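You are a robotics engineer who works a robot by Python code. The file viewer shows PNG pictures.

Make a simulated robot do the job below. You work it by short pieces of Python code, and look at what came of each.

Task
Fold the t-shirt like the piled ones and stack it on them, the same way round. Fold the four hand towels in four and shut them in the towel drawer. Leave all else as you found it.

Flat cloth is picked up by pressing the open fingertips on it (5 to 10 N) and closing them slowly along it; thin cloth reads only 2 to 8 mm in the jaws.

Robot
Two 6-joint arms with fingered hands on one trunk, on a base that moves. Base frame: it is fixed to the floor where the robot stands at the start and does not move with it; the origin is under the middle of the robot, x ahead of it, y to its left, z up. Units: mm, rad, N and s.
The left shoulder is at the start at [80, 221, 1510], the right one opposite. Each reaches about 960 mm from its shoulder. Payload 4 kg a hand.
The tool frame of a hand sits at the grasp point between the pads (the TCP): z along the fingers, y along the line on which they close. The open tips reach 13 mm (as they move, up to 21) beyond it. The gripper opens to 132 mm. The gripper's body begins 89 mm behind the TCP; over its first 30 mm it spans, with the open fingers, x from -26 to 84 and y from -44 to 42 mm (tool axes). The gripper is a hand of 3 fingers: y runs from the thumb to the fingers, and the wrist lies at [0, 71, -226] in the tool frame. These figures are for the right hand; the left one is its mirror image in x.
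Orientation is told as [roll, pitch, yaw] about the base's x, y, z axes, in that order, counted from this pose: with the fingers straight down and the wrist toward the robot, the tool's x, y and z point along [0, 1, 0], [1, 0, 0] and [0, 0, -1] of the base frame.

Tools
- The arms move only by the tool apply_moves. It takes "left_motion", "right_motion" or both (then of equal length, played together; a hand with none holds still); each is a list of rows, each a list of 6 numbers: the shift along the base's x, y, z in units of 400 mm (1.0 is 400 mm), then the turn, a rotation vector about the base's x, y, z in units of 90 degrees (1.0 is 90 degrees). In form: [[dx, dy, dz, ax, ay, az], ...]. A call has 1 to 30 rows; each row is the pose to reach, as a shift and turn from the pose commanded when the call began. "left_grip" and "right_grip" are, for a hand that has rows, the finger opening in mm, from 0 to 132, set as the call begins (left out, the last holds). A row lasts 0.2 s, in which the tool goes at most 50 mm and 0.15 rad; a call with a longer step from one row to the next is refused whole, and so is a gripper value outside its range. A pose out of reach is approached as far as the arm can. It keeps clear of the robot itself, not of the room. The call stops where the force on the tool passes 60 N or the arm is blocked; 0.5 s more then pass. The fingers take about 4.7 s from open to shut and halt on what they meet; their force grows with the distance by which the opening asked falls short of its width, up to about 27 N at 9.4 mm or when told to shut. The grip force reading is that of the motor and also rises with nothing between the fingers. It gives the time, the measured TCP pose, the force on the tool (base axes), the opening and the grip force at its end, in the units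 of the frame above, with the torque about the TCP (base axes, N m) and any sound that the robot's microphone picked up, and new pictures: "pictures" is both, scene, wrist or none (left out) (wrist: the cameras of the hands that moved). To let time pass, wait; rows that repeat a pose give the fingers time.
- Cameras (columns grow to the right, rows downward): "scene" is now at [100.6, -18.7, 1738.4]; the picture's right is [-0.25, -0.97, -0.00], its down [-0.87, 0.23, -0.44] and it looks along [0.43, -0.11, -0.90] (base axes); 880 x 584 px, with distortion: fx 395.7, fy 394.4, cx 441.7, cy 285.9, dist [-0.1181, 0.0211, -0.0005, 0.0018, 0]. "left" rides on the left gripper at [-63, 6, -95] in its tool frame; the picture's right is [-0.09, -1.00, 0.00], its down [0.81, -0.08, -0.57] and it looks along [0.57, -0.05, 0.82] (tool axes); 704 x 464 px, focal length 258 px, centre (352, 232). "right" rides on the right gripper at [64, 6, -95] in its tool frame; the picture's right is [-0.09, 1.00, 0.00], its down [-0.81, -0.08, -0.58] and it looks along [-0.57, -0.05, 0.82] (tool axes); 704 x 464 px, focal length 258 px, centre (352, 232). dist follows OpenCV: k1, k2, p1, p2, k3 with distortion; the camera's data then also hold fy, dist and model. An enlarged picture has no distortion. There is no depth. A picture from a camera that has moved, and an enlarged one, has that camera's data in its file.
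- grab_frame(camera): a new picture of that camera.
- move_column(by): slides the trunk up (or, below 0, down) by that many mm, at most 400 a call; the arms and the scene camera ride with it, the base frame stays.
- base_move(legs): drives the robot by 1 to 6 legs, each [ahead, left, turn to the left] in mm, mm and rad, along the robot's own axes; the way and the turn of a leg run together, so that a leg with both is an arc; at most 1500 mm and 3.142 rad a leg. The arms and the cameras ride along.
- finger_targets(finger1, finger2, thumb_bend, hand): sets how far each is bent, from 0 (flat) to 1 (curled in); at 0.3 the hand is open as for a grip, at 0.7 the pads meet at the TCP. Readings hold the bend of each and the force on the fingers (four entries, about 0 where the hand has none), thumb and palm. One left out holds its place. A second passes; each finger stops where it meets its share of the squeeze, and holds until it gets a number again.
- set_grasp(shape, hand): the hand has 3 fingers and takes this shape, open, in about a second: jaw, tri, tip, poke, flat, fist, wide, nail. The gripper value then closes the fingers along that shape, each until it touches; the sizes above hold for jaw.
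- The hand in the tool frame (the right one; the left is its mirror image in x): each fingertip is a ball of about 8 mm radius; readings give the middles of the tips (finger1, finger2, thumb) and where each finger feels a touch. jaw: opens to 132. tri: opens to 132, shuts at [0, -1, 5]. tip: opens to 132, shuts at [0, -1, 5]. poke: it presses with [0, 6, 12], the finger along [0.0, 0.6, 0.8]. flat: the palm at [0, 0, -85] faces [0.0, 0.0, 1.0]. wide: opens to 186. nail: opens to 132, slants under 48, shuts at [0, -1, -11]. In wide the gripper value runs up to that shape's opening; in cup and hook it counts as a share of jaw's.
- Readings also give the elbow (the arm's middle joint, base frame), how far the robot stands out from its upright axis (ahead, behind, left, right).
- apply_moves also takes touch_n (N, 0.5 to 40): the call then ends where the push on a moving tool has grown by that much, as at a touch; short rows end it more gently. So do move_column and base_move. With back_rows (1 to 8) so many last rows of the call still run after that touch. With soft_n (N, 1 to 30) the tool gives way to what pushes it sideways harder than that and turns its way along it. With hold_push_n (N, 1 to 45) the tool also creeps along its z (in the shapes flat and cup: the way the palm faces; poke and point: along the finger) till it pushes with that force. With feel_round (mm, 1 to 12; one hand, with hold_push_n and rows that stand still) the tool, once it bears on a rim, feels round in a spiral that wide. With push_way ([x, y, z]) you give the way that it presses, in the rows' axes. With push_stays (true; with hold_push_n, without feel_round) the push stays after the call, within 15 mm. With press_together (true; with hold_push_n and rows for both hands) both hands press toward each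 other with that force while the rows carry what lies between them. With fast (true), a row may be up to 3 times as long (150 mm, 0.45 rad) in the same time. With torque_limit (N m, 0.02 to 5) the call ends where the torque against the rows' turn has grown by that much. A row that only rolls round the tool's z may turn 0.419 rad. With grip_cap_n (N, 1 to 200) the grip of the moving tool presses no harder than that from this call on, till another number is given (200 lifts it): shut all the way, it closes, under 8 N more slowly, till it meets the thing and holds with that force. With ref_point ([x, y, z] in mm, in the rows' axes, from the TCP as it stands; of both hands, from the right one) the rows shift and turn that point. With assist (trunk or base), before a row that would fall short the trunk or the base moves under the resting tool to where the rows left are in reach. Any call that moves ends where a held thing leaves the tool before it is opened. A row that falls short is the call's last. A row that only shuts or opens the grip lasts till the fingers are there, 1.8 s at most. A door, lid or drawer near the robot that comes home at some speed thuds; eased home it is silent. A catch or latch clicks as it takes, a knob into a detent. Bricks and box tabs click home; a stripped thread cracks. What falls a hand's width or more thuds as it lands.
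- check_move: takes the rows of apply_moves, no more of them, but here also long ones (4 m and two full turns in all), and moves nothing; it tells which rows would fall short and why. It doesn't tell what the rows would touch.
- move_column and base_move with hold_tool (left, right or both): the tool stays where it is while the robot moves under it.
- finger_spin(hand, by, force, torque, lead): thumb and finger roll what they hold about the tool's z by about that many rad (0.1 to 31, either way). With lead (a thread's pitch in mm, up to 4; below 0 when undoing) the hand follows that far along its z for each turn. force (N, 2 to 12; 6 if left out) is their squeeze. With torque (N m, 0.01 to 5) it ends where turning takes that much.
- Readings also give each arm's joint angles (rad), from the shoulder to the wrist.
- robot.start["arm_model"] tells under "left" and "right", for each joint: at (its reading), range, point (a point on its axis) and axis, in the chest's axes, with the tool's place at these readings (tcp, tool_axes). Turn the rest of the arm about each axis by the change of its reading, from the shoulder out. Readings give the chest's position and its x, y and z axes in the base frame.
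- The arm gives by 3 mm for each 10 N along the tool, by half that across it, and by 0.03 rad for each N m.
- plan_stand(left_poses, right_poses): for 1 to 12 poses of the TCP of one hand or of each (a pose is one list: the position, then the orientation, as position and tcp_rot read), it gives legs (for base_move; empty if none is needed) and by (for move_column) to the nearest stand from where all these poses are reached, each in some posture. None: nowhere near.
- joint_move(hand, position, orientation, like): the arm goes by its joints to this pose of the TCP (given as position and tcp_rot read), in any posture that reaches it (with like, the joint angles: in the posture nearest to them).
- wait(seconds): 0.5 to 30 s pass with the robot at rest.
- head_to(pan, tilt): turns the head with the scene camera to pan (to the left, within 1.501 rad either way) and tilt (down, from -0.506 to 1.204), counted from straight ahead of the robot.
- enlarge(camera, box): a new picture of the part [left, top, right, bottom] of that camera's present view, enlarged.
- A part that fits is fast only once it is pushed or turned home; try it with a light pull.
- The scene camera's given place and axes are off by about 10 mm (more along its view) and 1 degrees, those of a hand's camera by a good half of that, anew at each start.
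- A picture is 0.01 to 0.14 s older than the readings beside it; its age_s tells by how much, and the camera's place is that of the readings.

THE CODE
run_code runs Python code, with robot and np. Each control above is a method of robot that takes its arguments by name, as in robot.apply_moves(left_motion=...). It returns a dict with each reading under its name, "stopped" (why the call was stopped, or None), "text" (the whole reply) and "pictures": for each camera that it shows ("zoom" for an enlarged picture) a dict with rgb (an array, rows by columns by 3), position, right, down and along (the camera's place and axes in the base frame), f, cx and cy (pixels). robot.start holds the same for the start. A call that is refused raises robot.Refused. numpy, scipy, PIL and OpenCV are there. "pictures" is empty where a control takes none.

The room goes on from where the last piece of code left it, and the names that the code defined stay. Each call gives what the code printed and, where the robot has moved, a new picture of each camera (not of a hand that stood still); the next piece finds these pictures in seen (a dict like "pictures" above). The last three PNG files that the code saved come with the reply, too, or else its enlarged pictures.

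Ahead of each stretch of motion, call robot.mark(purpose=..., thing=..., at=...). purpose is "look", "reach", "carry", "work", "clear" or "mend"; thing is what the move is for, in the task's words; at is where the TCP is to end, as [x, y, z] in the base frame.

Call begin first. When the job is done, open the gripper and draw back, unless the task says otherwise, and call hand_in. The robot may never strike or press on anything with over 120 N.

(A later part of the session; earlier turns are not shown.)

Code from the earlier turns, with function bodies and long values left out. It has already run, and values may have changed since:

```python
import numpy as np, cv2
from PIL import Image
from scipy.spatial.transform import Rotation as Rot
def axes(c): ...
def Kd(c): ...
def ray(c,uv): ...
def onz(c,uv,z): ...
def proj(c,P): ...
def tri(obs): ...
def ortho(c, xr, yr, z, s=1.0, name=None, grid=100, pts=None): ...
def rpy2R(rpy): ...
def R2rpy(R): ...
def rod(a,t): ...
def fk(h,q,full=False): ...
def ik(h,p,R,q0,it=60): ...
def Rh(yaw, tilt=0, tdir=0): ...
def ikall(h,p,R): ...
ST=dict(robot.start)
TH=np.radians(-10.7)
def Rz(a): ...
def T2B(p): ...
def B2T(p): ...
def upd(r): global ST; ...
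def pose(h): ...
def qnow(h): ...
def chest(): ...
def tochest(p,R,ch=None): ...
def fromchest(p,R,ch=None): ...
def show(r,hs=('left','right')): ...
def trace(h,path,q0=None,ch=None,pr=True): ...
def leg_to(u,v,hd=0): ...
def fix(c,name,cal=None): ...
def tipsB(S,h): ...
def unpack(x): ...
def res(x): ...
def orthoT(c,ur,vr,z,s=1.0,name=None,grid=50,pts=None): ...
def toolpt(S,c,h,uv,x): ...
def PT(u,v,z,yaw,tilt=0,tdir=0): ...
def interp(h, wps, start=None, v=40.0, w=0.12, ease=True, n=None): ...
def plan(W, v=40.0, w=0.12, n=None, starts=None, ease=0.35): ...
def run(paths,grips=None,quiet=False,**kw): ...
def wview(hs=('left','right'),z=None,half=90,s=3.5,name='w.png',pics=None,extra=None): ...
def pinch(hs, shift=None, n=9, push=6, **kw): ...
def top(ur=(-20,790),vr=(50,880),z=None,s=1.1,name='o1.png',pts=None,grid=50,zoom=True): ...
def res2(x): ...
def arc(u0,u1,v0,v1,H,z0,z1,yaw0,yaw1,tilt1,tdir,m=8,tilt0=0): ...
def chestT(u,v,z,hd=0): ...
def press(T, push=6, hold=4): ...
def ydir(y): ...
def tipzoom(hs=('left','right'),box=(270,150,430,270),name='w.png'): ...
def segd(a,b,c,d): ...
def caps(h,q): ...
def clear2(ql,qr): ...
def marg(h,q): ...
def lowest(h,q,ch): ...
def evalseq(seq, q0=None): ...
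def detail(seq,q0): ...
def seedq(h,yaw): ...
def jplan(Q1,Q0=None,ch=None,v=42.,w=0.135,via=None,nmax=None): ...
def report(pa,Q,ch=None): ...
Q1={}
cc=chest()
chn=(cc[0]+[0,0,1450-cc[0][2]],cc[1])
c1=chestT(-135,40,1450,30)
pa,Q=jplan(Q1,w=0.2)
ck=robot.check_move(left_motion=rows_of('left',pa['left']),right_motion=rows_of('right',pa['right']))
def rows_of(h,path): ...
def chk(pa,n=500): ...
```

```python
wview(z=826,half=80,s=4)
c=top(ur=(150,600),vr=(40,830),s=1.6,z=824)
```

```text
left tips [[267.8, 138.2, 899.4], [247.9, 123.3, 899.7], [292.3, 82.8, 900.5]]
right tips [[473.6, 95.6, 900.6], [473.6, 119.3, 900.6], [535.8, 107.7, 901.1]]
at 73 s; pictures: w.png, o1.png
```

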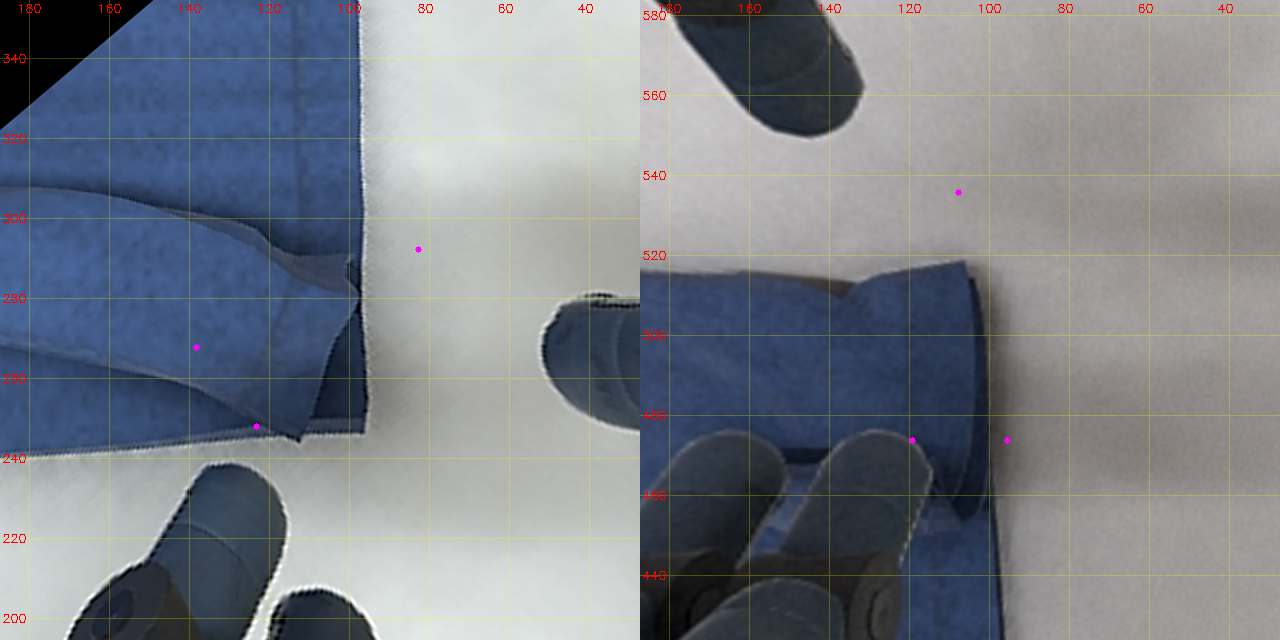

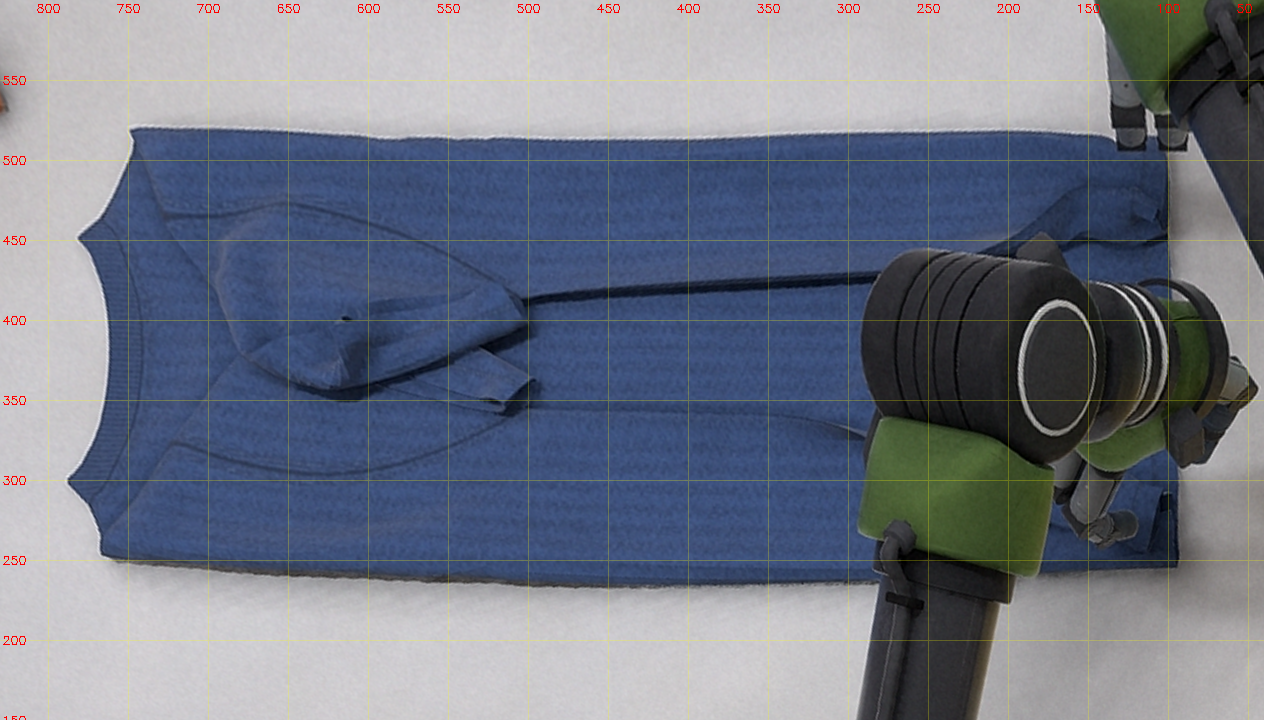

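```python
robot.mark(purpose='reach',thing='t-shirt hem corners',at=T2B([487,117,838]).tolist())
pa=plan({'left':[PT(269,119,856,146,1.5,146)],'right':[PT(488,117,856,174,1.5,174)]},v=25)
qe={h:trace(h,pa[h])[0][-1] for h in pa};print(clear2(qe['left'],qe['right']))
pb=plan({'left':[PT(285,108,838,146,1.5,146)],'right':[PT(468,119,838,174,1.5,174)]},v=25)
qe={h:trace(h,pb[h])[0][-1] for h in pb};print(clear2(qe['left'],qe['right']))
if chk(pa) and chk(pb):
    r=run(pa)
    r=press({'left':(269,119,846,146),'right':(488,117,846,174)},push=7,hold=5)
    robot.mark(purpose='work',thing='pinch the t-shirt hem',at=T2B([470,119,838]).tolist())
    r=pinch(['left','right'],{'left':-17*ydir(146),'right':18*ydir(174)},n=11,push=7)
    tipzoom(box=(240,120,470,290))
```

```text
left worst err 0.0 min margin 0.21 max dq 0.11 end q [-0.81  0.05  1.64  0.22 -1.06  2.79]
right worst err 0.2 min margin 0.45 max dq 0.06 end q [-0.04  0.16  1.51 -0.44 -1.15 -2.4 ]
(np.float64(14.38582170100051), np.float64(11.382302695943991))
left worst err 0.0 min margin 0.21 max dq 0.11 end q [-0.83  0.1   1.53  0.21 -1.    2.79]
right worst err 0.0 min margin 0.46 max dq 0.07 end q [-0.07  0.12  1.51 -0.46 -1.13 -2.35]
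(np.float64(-5.922152300461349), np.float64(13.267539580157035))
t 75.0 stopped: None
left T [268.4 117.  856.1] rot [  0.   -1.7 135. ] F [-0.3, 0.1, 0.0] gap 42.2 gf 0.1 ff [0.1, 0.1, 0.1, 0.0, 0.0, 0.0] q [-0.82  0.05  1.65  0.22 -1.06  2.79]
right T [487.1 115.6 856.3] rot [ -0.2  -1.7 163.5] F [0.3, -0.2, 0.3] gap 45.0 gf 0.0 ff [0.0, 0.1, 0.0, 0.0, 0.1, 0.0] q [-0.04  0.15  1.53 -0.43 -1.16 -2.4 ]
robot T [-131.   39.] hd 30.3 chest z 1450.0
t 76.6 stopped: None
left T [269.8 119.2 837.7] rot [ -0.1  -1.3 135.5] F [-0.4, 0.2, 5.5] gap 42.7 gf 0.0 ff [0.0, 0.0, 0.1, 0.0, 0.0, 0.0] q [-0.81  0.05  1.6   0.22 -1.    2.78]
right T [488.2 117.3 839. ] rot [  0.1  -1.2 163.1] F [-0.3, -1.4, 5.7] gap 46.0 gf 0.1 ff [0.1, 0.0, 0.0, 0.0, 0.0, 0.0] q [-0.05  0.16  1.46 -0.46 -1.11 -2.36]
robot T [-131.   39.] hd 30.3 chest z 1450.1
t 79.4 stopped: None
left T [283.9 109.6 837.5] rot [ -0.1  -1.3 135.5] F [-1.0, 1.9, 5.5] gap 2.6 gf 26.8 ff [0.0, 0.0, 0.1, 0.1, 0.1, 0.1] q [-0.82  0.09  1.54  0.22 -0.99  2.79]
right T [470.4 119.8 839.3] rot [  0.1  -1.  163. ] F [0.2, -0.6, 5.7] gap 2.6 gf 26.7 ff [0.0, 0.0, 0.1, 0.0, 0.0, 0.1] q [-0.08  0.12  1.51 -0.47 -1.13 -2.34]
robot T [-131.   39.] hd 30.3 chest z 1450.0
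at 79 s; pictures: scene, right, left, w.png
```

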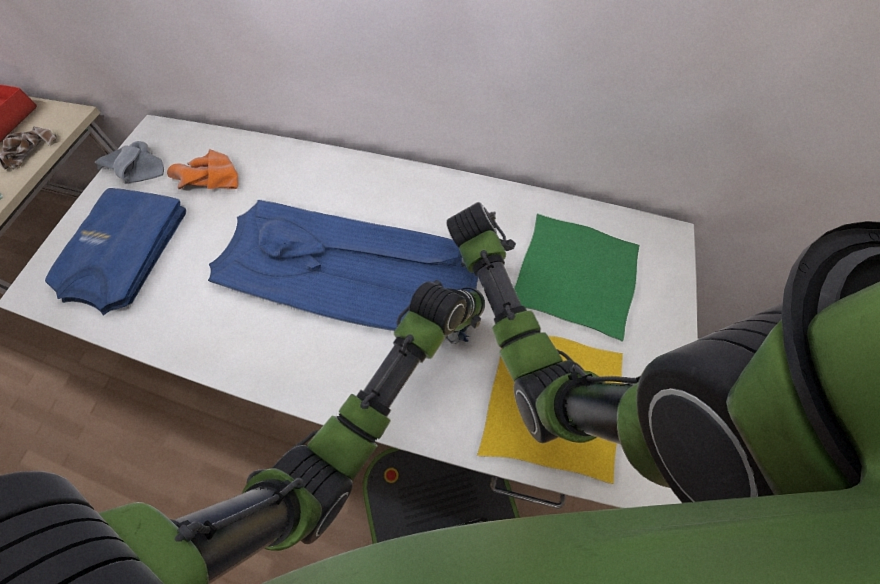

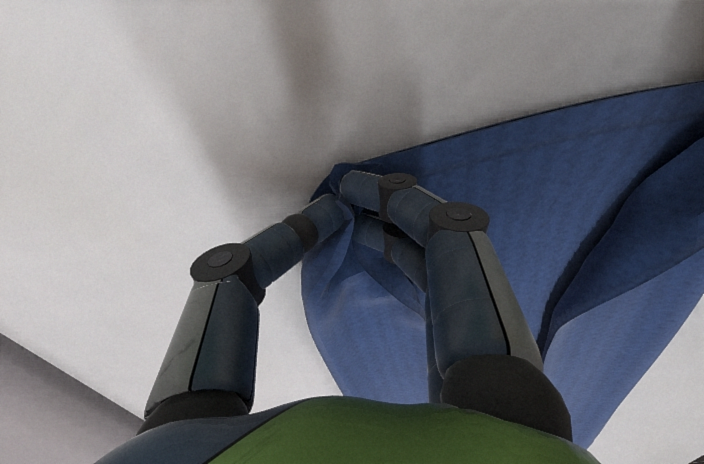

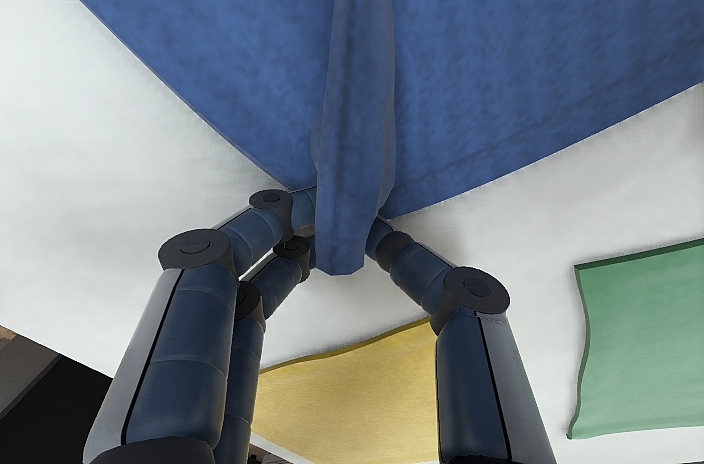

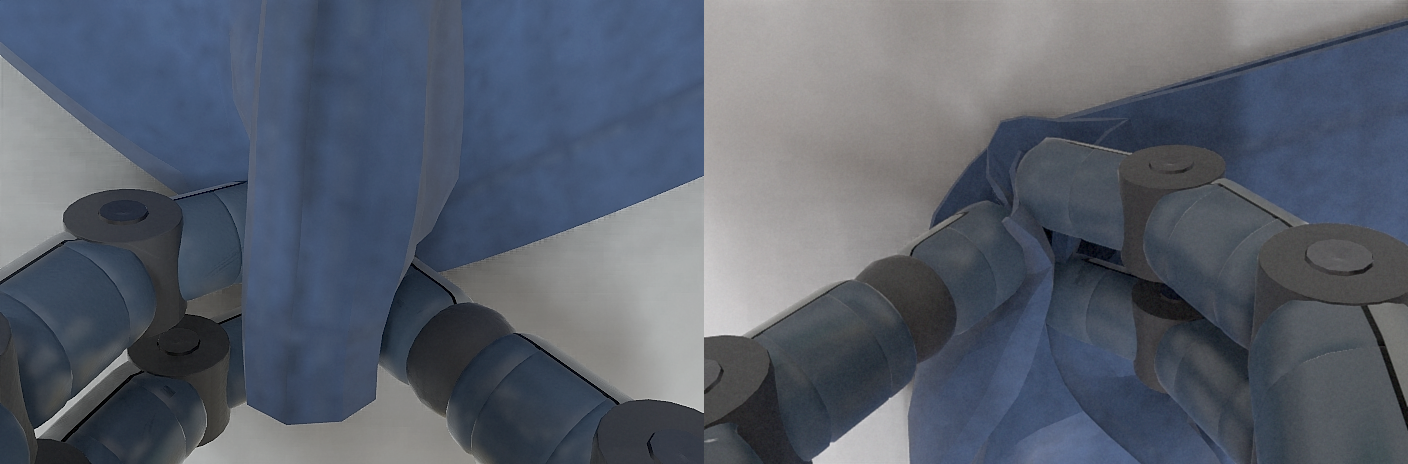

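```python
c=top(ur=(150,600),vr=(40,830),s=1.6,z=824)
RIDE=330
pa=plan({'left':[PT(283,170,905,145),PT(282,268,1000,142,4,30)],'right':[PT(470,178,905,176),PT(470,274,1000,178,4,45)]},v=32)
qe={h:trace(h,pa[h])[0][-1] for h in pa};print(clear2(qe['left'],qe['right']),chk(pa))
cc=chest();c2=(cc[0]+Rz(TH)@[0,RIDE,0],cc[1])
st={h:(pa[h][-1][0]+Rz(TH)@[0,RIDE,0],pa[h][-1][1]) for h in pa}
pb=plan({'left':[PT(282,690,935,140,10,-90),PT(282,755,862,138,20,-90)],'right':[PT(470,690,935,180,5,-90),PT(470,750,862,182,10,-90)]},v=32,starts=st)
q2={h:trace(h,pb[h],qe[h],c2)[0][-1] for h in pb};print(clear2(q2['left'],q2['right']))
```

```text
left worst err 0.0 min margin 0.25 max dq 0.07 end q [-0.43  0.09  2.01  0.43 -1.51  2.47]
right worst err 0.0 min margin 0.57 max dq 0.05 end q [-0.32  0.4   1.58 -0.53 -1.44 -2.32]
(np.float64(9.282495328952464), np.float64(38.716962527918156)) True
left worst err 0.0 min margin 0.46 max dq 0.13 end q [ 0.08  0.3   1.24  0.96 -1.55  1.87]
right worst err 45.9 min margin 0.26 max dq 0.48 end q [-0.5   0.86  0.43 -0.68 -1.1  -1.99]
(np.float64(56.88720283880633), np.float64(127.03094811249105))
at 79 s; pictures: scene, o1.png
```

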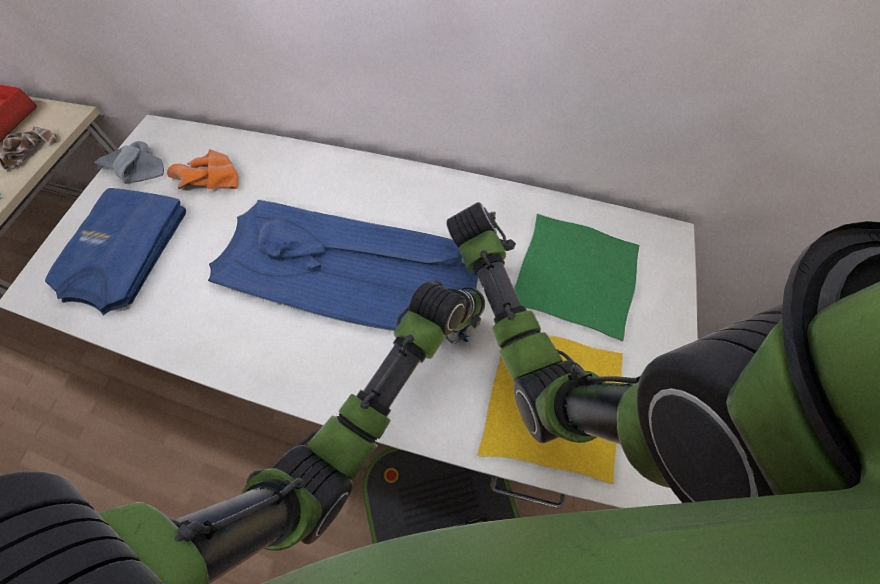

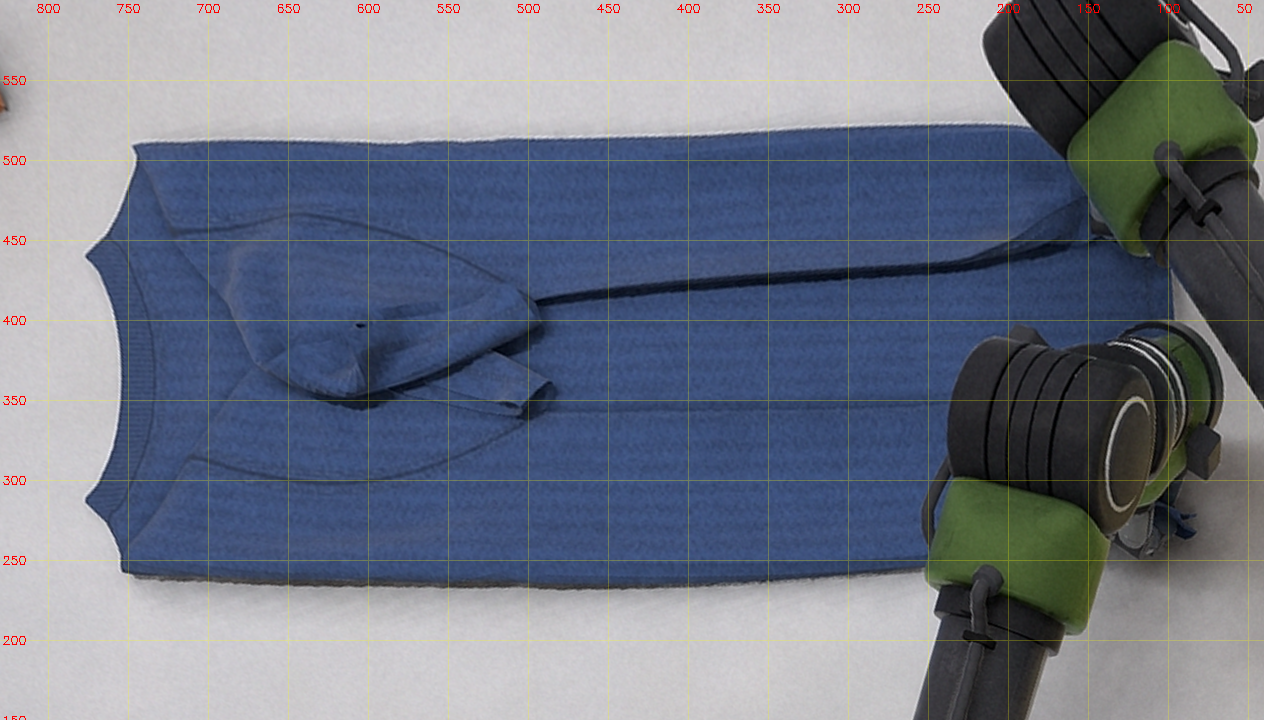

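```python
robot.mark(purpose='work',thing='fold the t-shirt in half',at=T2B([466,752,866]).tolist())
pa=plan({'left':[PT(283,170,905,145),PT(282,285,1030,142,5,30)],'right':[PT(470,178,905,176),PT(470,291,1030,178,5,45)]},v=32)
qe={h:trace(h,pa[h])[0][-1] for h in pa}
r=run(pa)
if r['stopped'] is None and min(r['left_grasp_force'],r['right_grasp_force'])>15:
    x,y,a=ST['robot x, y, heading'];pr=B2T([x,y,0])
    r=upd(robot.base_move(legs=[leg_to(pr[0]-4,pr[1]+360,np.degrees(a-TH))]));show(r)
    c=top(ur=(150,600),vr=(240,830),s=1.6,z=824)
```

```text
left worst err 0.0 min margin 0.25 max dq 0.07 end q [-0.39  0.13  2.07  0.45 -1.59  2.47]
right worst err 0.0 min margin 0.52 max dq 0.05 end q [-0.34  0.45  1.59 -0.54 -1.49 -2.33]
t 82.2 stopped: None
left T [ 281.3  285.6 1027.3] rot [ -4.5   1.8 131.3] F [-0.4, 0.0, -0.8] gap 2.5 gf 26.9 ff [0.0, 0.0, 0.0, 0.0, 0.0, 0.0] q [-0.39  0.11  2.08  0.45 -1.59  2.47]
right T [ 469.8  290.6 1027.6] rot [ -3.6   3.2 167.1] F [0.2, -0.1, -0.7] gap 2.0 gf 27.0 ff [0.0, 0.0, 0.0, 0.0, 0.0, 0.1] q [-0.34  0.44  1.61 -0.54 -1.49 -2.33]
robot T [-131.   39.] hd 30.3 chest z 1450.0
t 85.4 stopped: None
left T [ 279.1  649.6 1027.3] rot [ -4.5   1.8 131.4] F [0.0, 0.3, -0.8] gap 2.5 gf 27.3 ff [0.0, 0.0, 0.1, 0.0, 0.0, 0.1] q [-0.39  0.11  2.08  0.45 -1.59  2.47]
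right T [ 467.5  654.9 1027.4] rot [ -3.7   3.2 167.2] F [0.4, -0.4, -0.3] gap 2.0 gf 26.6 ff [0.1, 0.1, 0.0, 0.1, 0.0, 0.0] q [-0.34  0.44  1.61 -0.54 -1.49 -2.33]
robot T [-132.  396.] hd 30.2 chest z 1450.0
at 85 s; pictures: scene, right, left, o1.png
```

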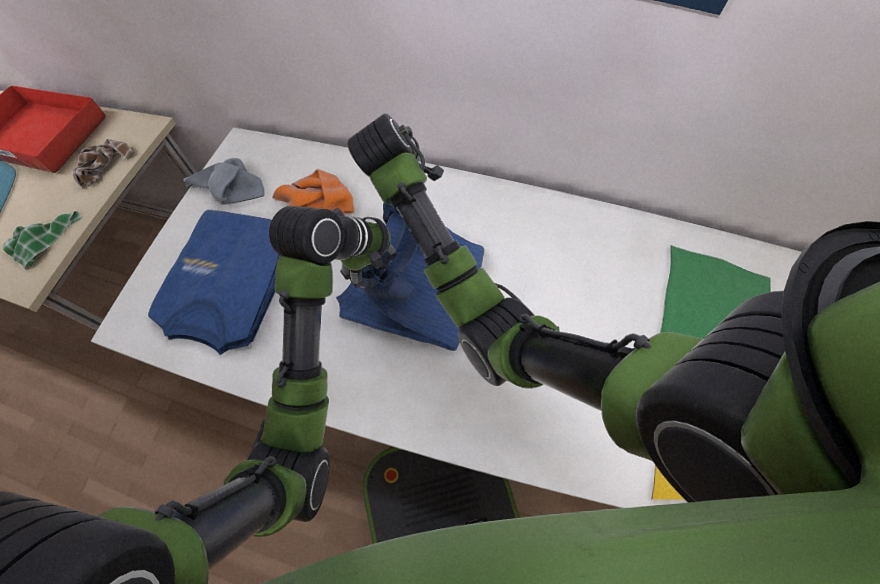

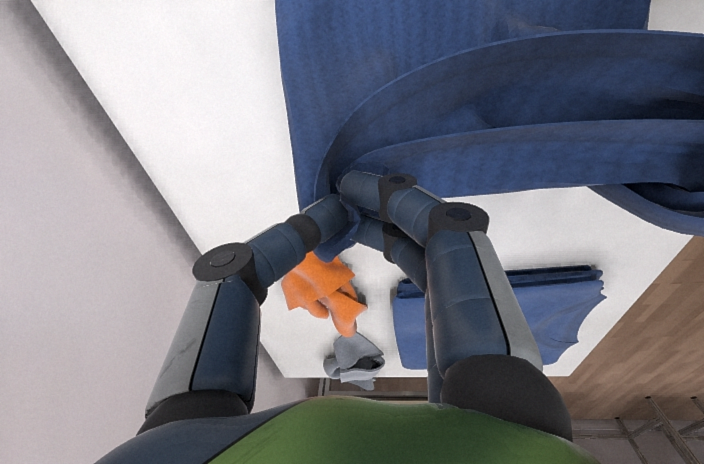

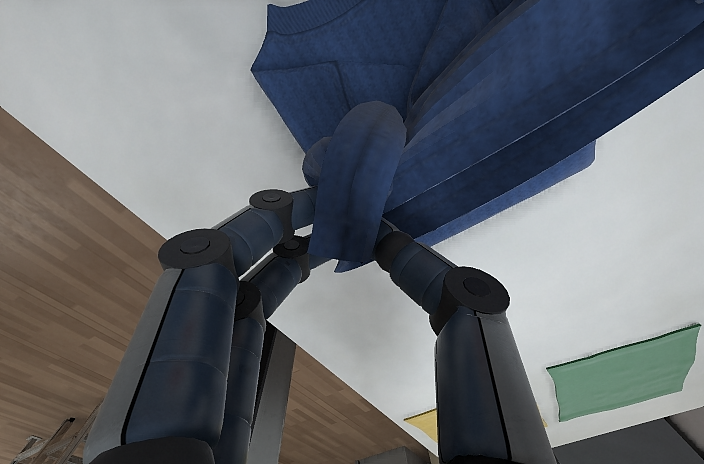

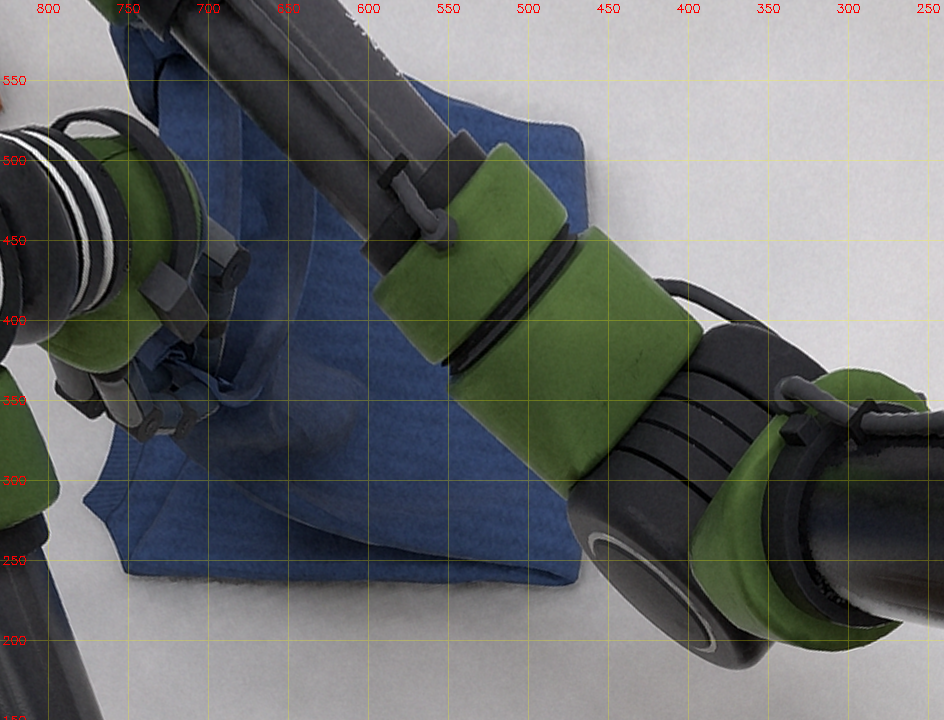

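```python
def zoomsave(cam,box,name,g=0.7):
    z=robot.enlarge(camera=cam,box=list(box))['pictures']['zoom'];im=z['rgb']
    Image.fromarray(np.clip(255*(im/255.)**g,0,255).astype(np.uint8)).save(name);return fix(z,cam)
za=zoomsave('right',(280,0,704,280),'z1.png',0.6)
zb=zoomsave('left',(280,0,704,280),'z2.png',0.6)
zc=zoomsave('scene',(330,190,490,355),'z3.png',0.6)
```

```text
at 85 s; pictures: z1.png, z2.png, z3.png
```

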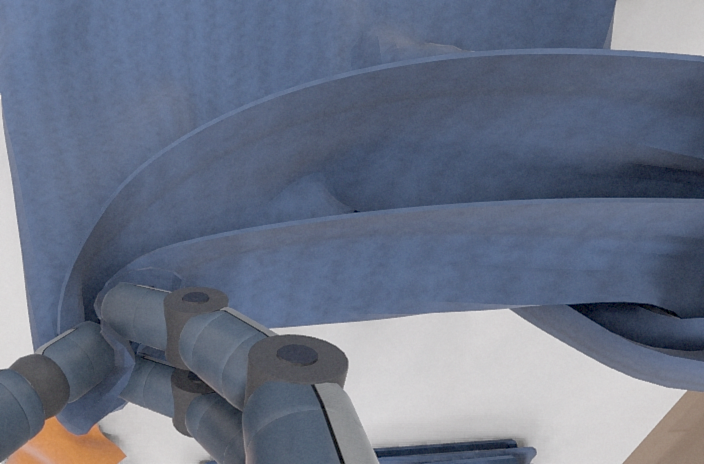

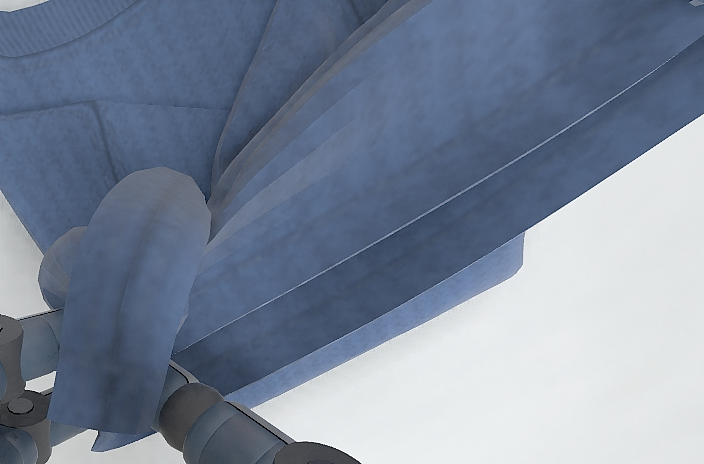

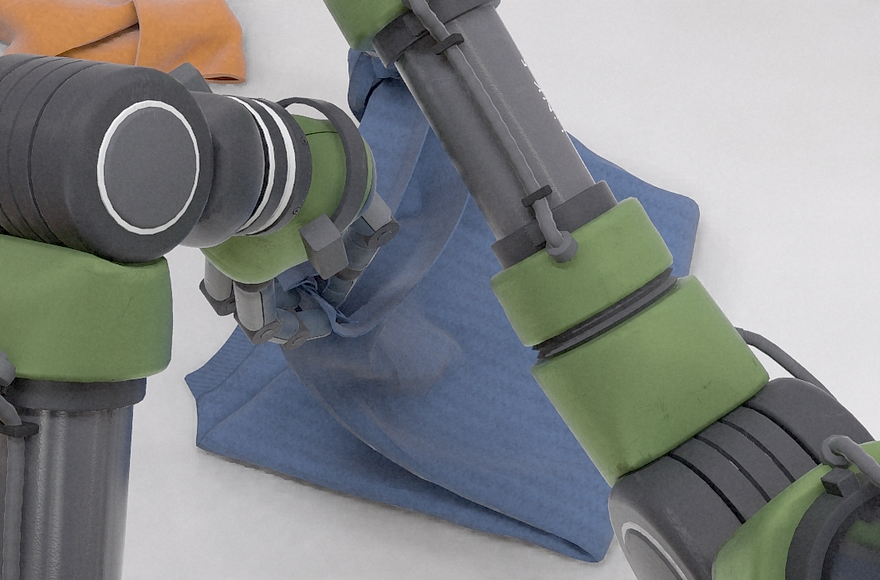

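```python
def full(pa,ch=None,q0=None,step=3):
    Q={h:trace(h,pa[h],None if q0 is None else q0[h],ch)[0] for h in pa}
    if len(pa)==2:
        cl=np.array([clear2(a,b) for a,b in zip(Q['left'],Q['right'])]);print('clear',cl[::step,0].round(),'trunk',cl[:,1].min().round())
    return {h:Q[h][-1] for h in Q}
path=[(570,1110,6),(490,1168,10),(412,1128,10),(470,1098,10),(590,998,6),(680,915,2),(728,866,0)]
pa=plan({'left':[PT(281,v-3,z,140,t,0) for v,z,t in path],'right':[PT(469,v+3,z,178,t,30) for v,z,t in path]},v=36)
print(len(pa['left']));full(pa);print(chk(pa))
```

```text
24
left worst err 0.0 min margin 0.1 max dq 0.09 end q [-0.19  0.11  1.6   0.6  -1.35  2.08]
right worst err 0.1 min margin 0.21 max dq 0.17 end q [-0.42  0.68  0.74 -0.65 -1.08 -1.95]
clear [  6.  -6. -17. -35. -17.  -1.  17.  33.] trunk 18.0
left hand would fall short: row 4, 5, 6, 7, 8, 9, 10, 11 (row 4: the arm would meet the other arm; short by 10.0 mm and 0.0 rad; another posture of the arm reaches the last pose; with assist the robot looks for a place from which the rows are in reach)
right hand would fall short: row 11, 12, 13, 14, 15 (row 11: the arm would meet the other arm; short by 8.0 mm and 0.0 rad; the last pose is in reach with the trunk moved by -200.0 mm; with assist the robot looks for a place from which the rows ar
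False
at 85 s; pictures: scene
```

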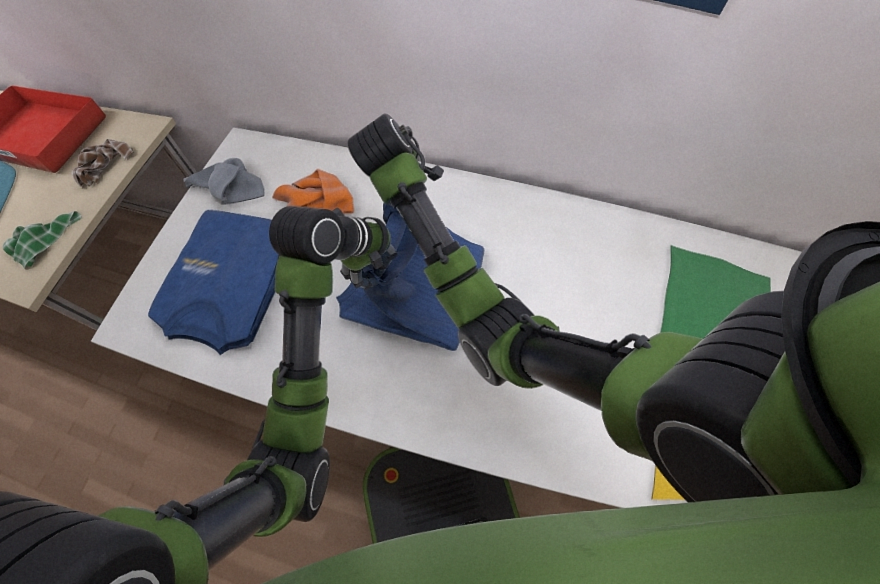

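```python
path=[(570,1110,12),(490,1168,20),(412,1128,24),(470,1098,20),(590,998,8),(680,915,2),(728,866,0)]
pa=plan({'left':[PT(281,v-3,z,140,t,-45) for v,z,t in path],'right':[PT(469,v+3,z,178+t*0.4,t*0.8,85) for v,z,t in path]},v=36)
print(len(pa['left']));full(pa);print(chk(pa))
```

```text
24
left worst err 0.0 min margin 0.09 max dq 0.12 end q [-0.19  0.11  1.6   0.6  -1.35  2.08]
right worst err 0.1 min margin 0.19 max dq 0.17 end q [-0.42  0.68  0.74 -0.65 -1.08 -1.95]
clear [14. 34. 33. 23. 45. 38. 34. 38.] trunk 15.0
True
at 85 s; pictures: scene
```

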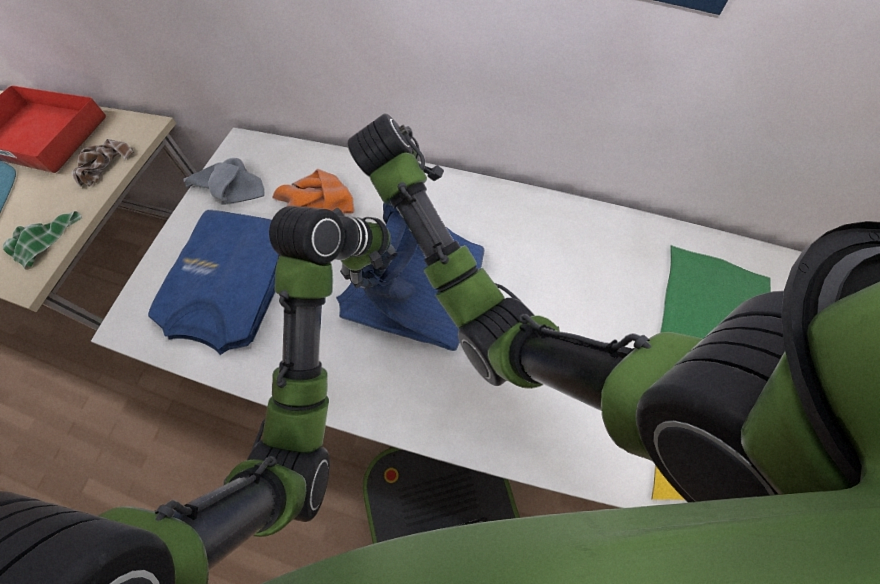

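```python
robot.mark(purpose='mend',thing='t-shirt half fold crest',at=T2B([469,712,874]).tolist())
path=[(570,1110,12),(490,1168,20),(405,1122,24),(460,1092,20),(580,992,8),(665,912,2),(708,872,0)]
pa=plan({'left':[PT(281,v-3,z,140,t,-45) for v,z,t in path],'right':[PT(469,v+3,z,178+t*0.4,t*0.8,85) for v,z,t in path]},v=31)
print(len(pa['left']))
if chk(pa): r=run(pa)
c=top(ur=(150,600),vr=(340,830),s=1.8,z=828)
```

```text
28
t 92.3 stopped: None
left T [280.6 705.1 872. ] rot [  0.1   0.2 129.4] F [-0.3, -0.2, -0.1] gap 2.8 gf 26.9 ff [0.1, 0.1, 0.0, 0.0, 0.0, 0.1] q [-0.24  0.09  1.65  0.59 -1.34  2.13]
right T [469.5 711.2 871.1] rot [  0.1   0.  167.4] F [0.3, -0.2, 0.2] gap 2.0 gf 26.7 ff [0.0, 0.1, 0.0, 0.1, 0.0, 0.0] q [-0.4   0.59  0.92 -0.62 -1.14 -2.02]
robot T [-132.  396.] hd 30.2 chest z 1450.0
at 92 s; pictures: scene, right, left, o1.png
```

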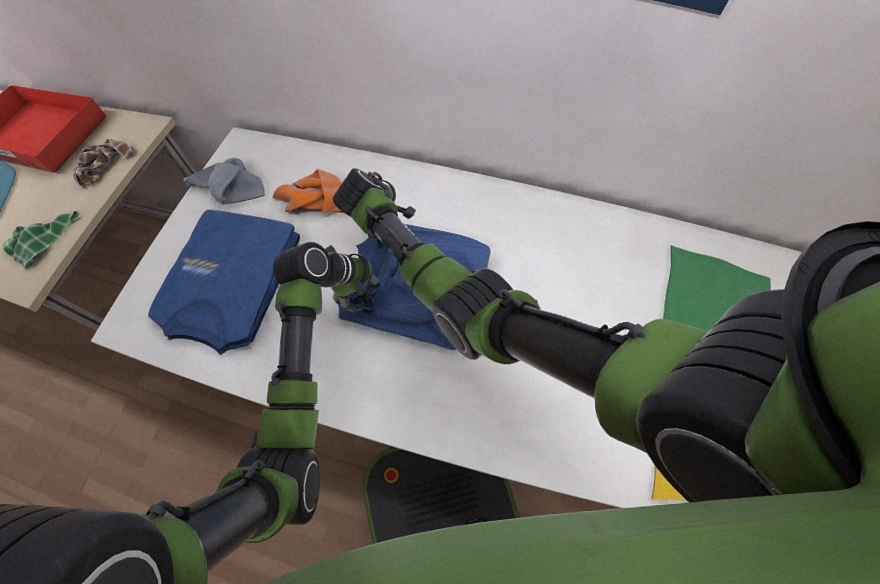

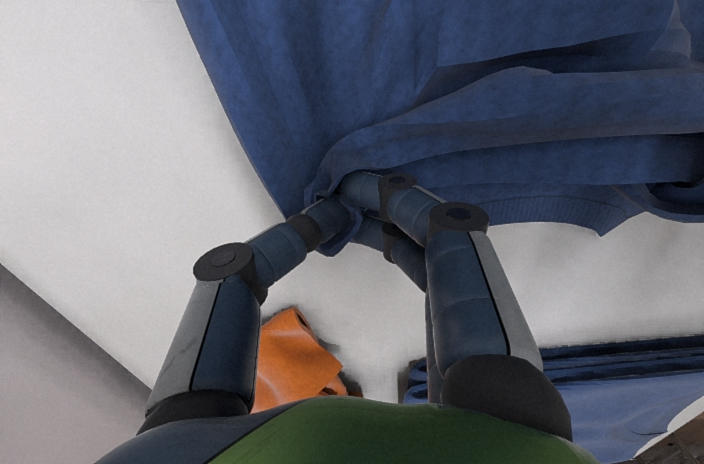

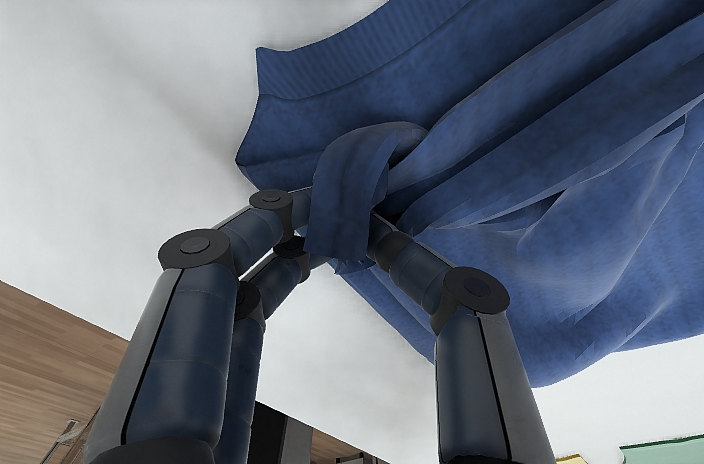

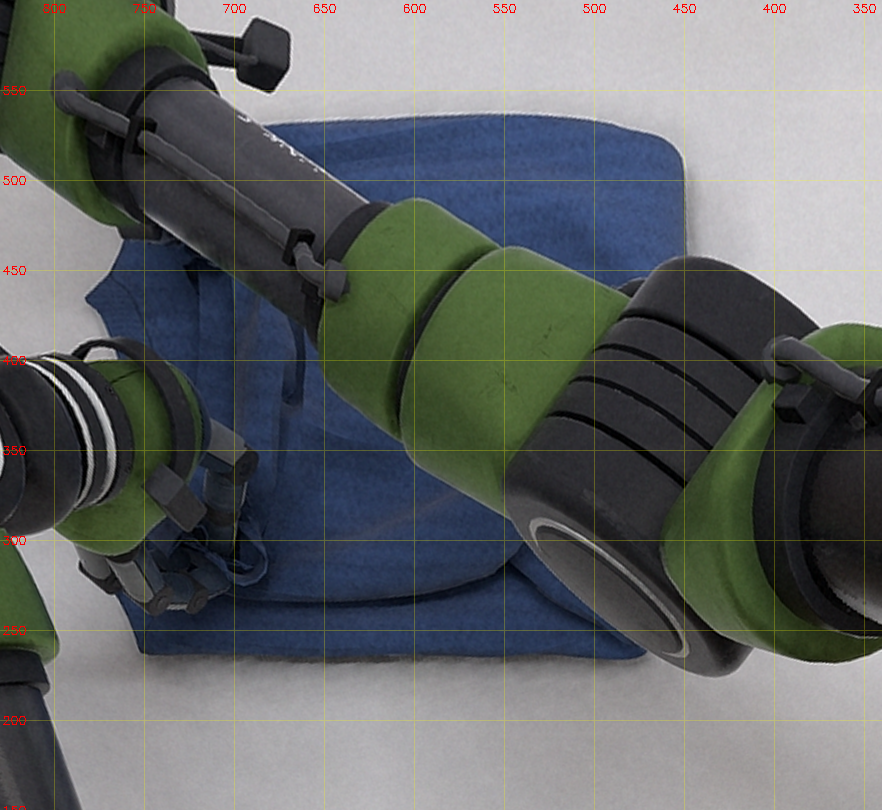

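```python
za=zoomsave('right',(150,0,704,280),'z1.png',0.6)
zb=zoomsave('left',(300,0,704,400),'z2.png',0.6)
zc=zoomsave('scene',(330,210,500,360),'z3.png',0.6)
```

```text
at 92 s; pictures: z1.png, z2.png, z3.png
```

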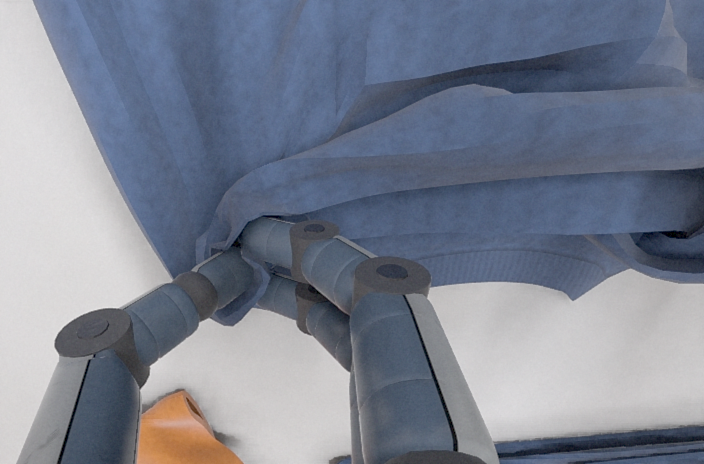

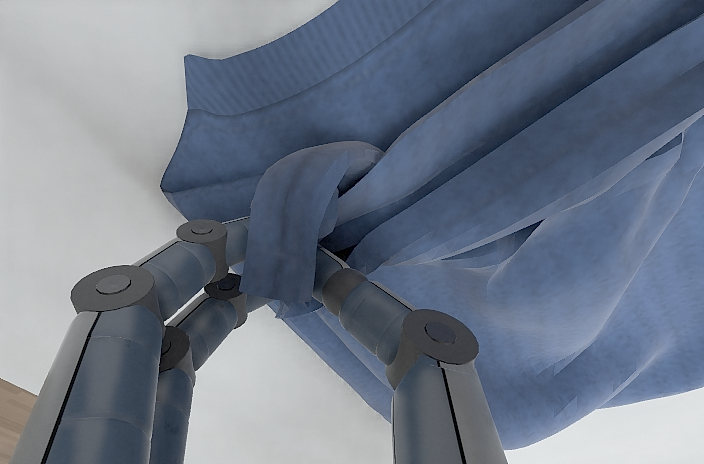

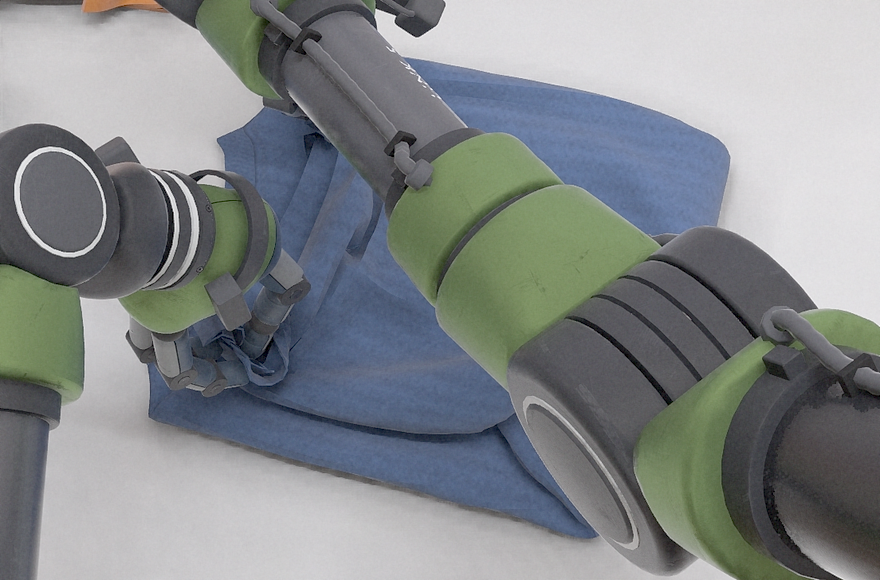

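```python
robot.mark(purpose='work',thing='fold the t-shirt in half',at=T2B([466,772,868]).tolist())
pa=plan({'left':[PT(275,740,888,138,3,-45),PT(272,770,868,136,5,-45)],'right':[PT(466,744,888,178,5,60),PT(463,772,868,178,10,60)]},v=18)
full(pa)
if chk(pa): r=run(pa)
zc=zoomsave('scene',(310,200,500,360),'z3.png',0.6)
orthoT(zc,(150,600),(340,850),828,1.8,'o1.png')
```

```text
left worst err 0.0 min margin 0.56 max dq 0.06 end q [-0.04  0.13  1.56  0.74 -1.44  1.88]
right worst err 0.1 min margin 0.75 max dq 0.07 end q [-0.46  0.64  0.78 -0.71 -0.97 -1.79]
clear [41. 43.] trunk 52.0
t 93.9 stopped: None
left T [272.7 769.9 868.3] rot [  0.1   4.7 125. ] F [-0.3, -0.2, -0.3] gap 2.8 gf 27.5 ff [0.1, 0.0, 0.0, 0.1, 0.0, 0.0] q [-0.04  0.13  1.57  0.74 -1.44  1.88]
right T [462.5 772.1 868.6] rot [ -8.9   4.8 166.9] F [-0.1, -0.4, 0.3] gap 2.0 gf 27.4 ff [0.0, 0.0, 0.0, 0.1, 0.0, 0.0] q [-0.47  0.63  0.81 -0.71 -0.99 -1.79]
robot T [-132.  396.] hd 30.2 chest z 1450.0
at 94 s; pictures: scene, right, left, z3.png, o1.png
```

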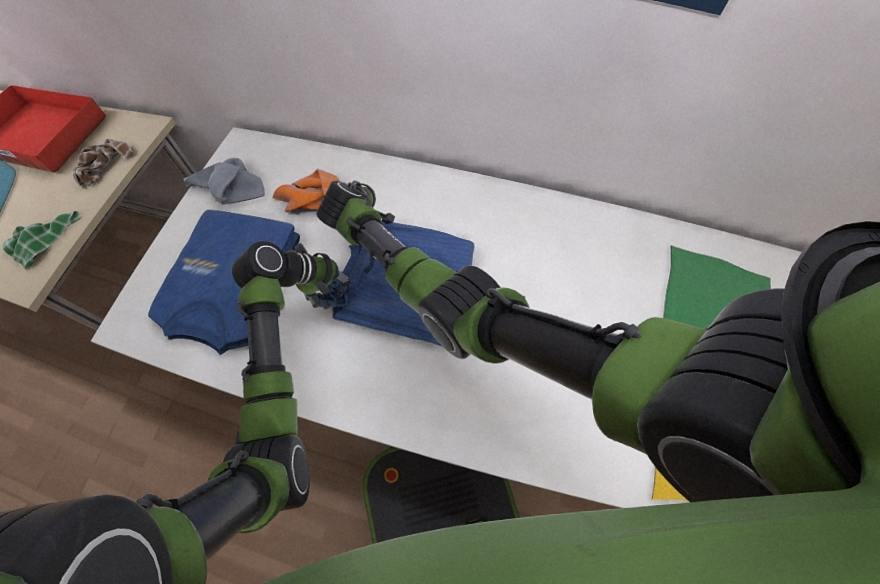

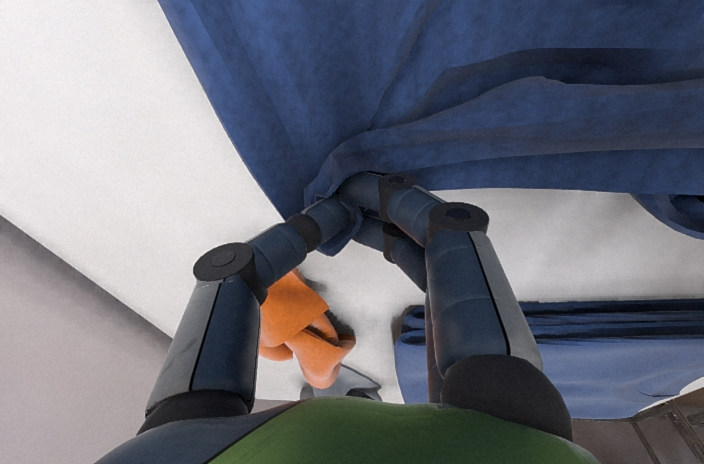

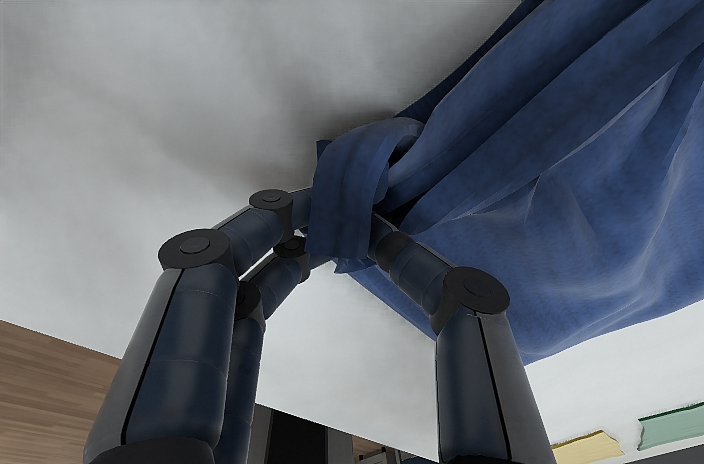

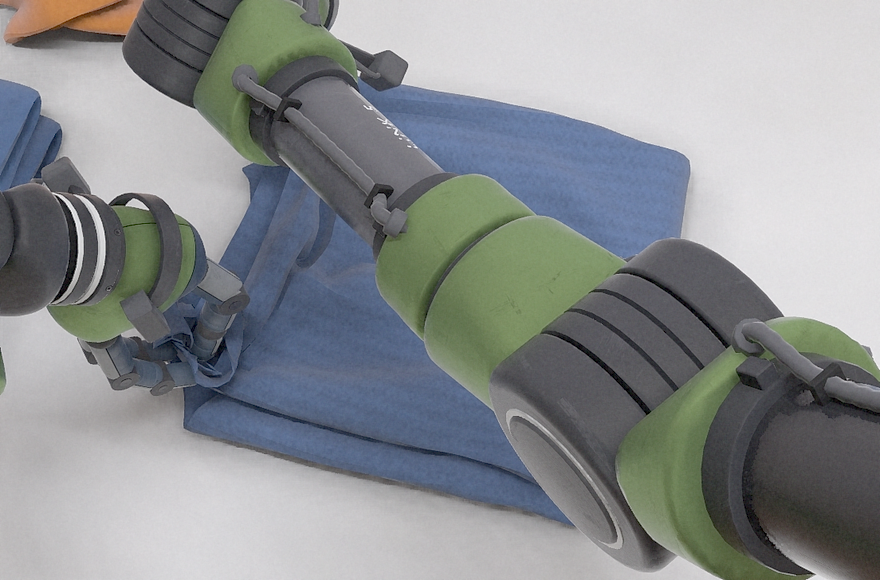

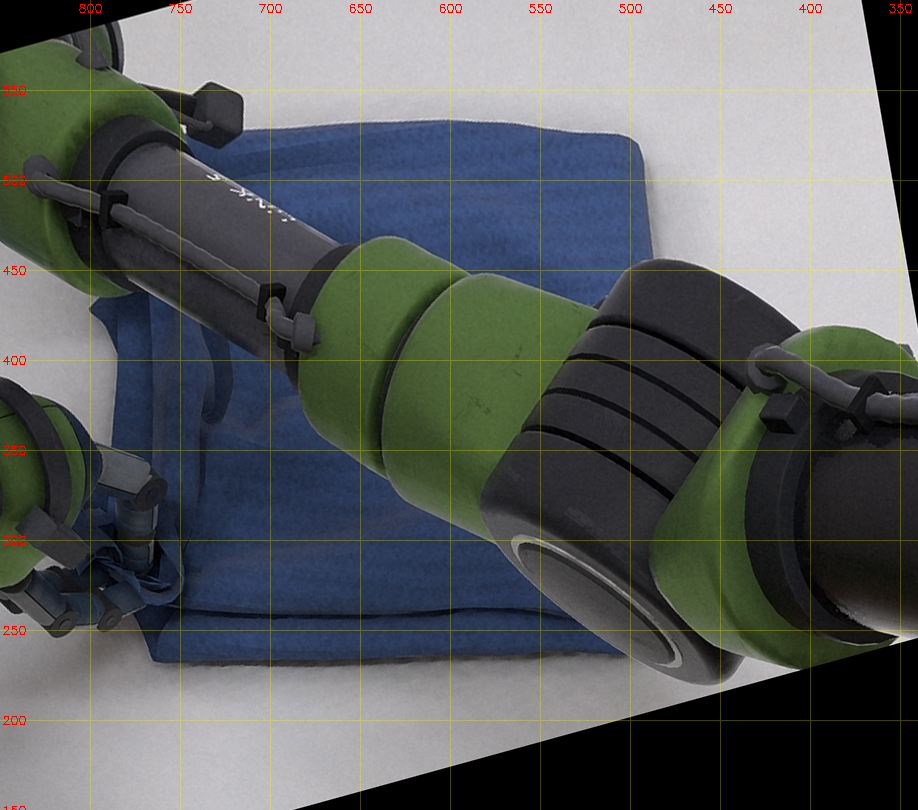

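```python
robot.mark(purpose='mend',thing='t-shirt half fold crest',at=T2B([456,688,870]).tolist())
path=[(690,965,6),(585,1060,14),(495,1112,20),(418,1066,22),(470,1040,18),(570,960,8),(648,898,2),(686,870,0)]
pa=plan({'left':[PT(267,v-1,z,140,t,-45) for v,z,t in path],'right':[PT(456,v+1,z,178+t*0.4,t*0.8,85) for v,z,t in path]},v=33)
print(len(pa['left']));full(pa)
if len(pa['left'])<=30 and chk(pa): r=run(pa)
zc=zoomsave('scene',(310,200,510,370),'z3.png',0.6)
orthoT(zc,(150,600),(340,850),828,1.8,'o1.png')
```

```text
29
left worst err 0.0 min margin 0.16 max dq 0.1 end q [-0.28  0.04  1.69  0.57 -1.32  2.17]
right worst err 0.0 min margin 0.18 max dq 0.12 end q [-0.39  0.49  1.07 -0.6  -1.18 -2.06]
clear [42. 51. 50. 57. 53. 36. 51. 41. 37. 38.] trunk 9.0
t 100.3 stopped: None
left T [266.5 684.8 869.6] rot [ -0.1   0.1 129.5] F [0.3, 0.0, 0.0] gap 2.9 gf 26.8 ff [0.1, 0.1, 0.0, 0.1, 0.0, 0.2] q [-0.28  0.03  1.7   0.57 -1.32  2.17]
right T [455.8 686.6 869.9] rot [  0.2   0.  167.3] F [0.1, -0.4, 0.3] gap 2.0 gf 26.7 ff [0.1, 0.0, 0.1, 0.0, 0.0, 0.0] q [-0.39  0.49  1.08 -0.61 -1.19 -2.06]
robot T [-132.  396.] hd 30.2 chest z 1450.0
at 100 s; pictures: scene, right, left, z3.png, o1.png
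```

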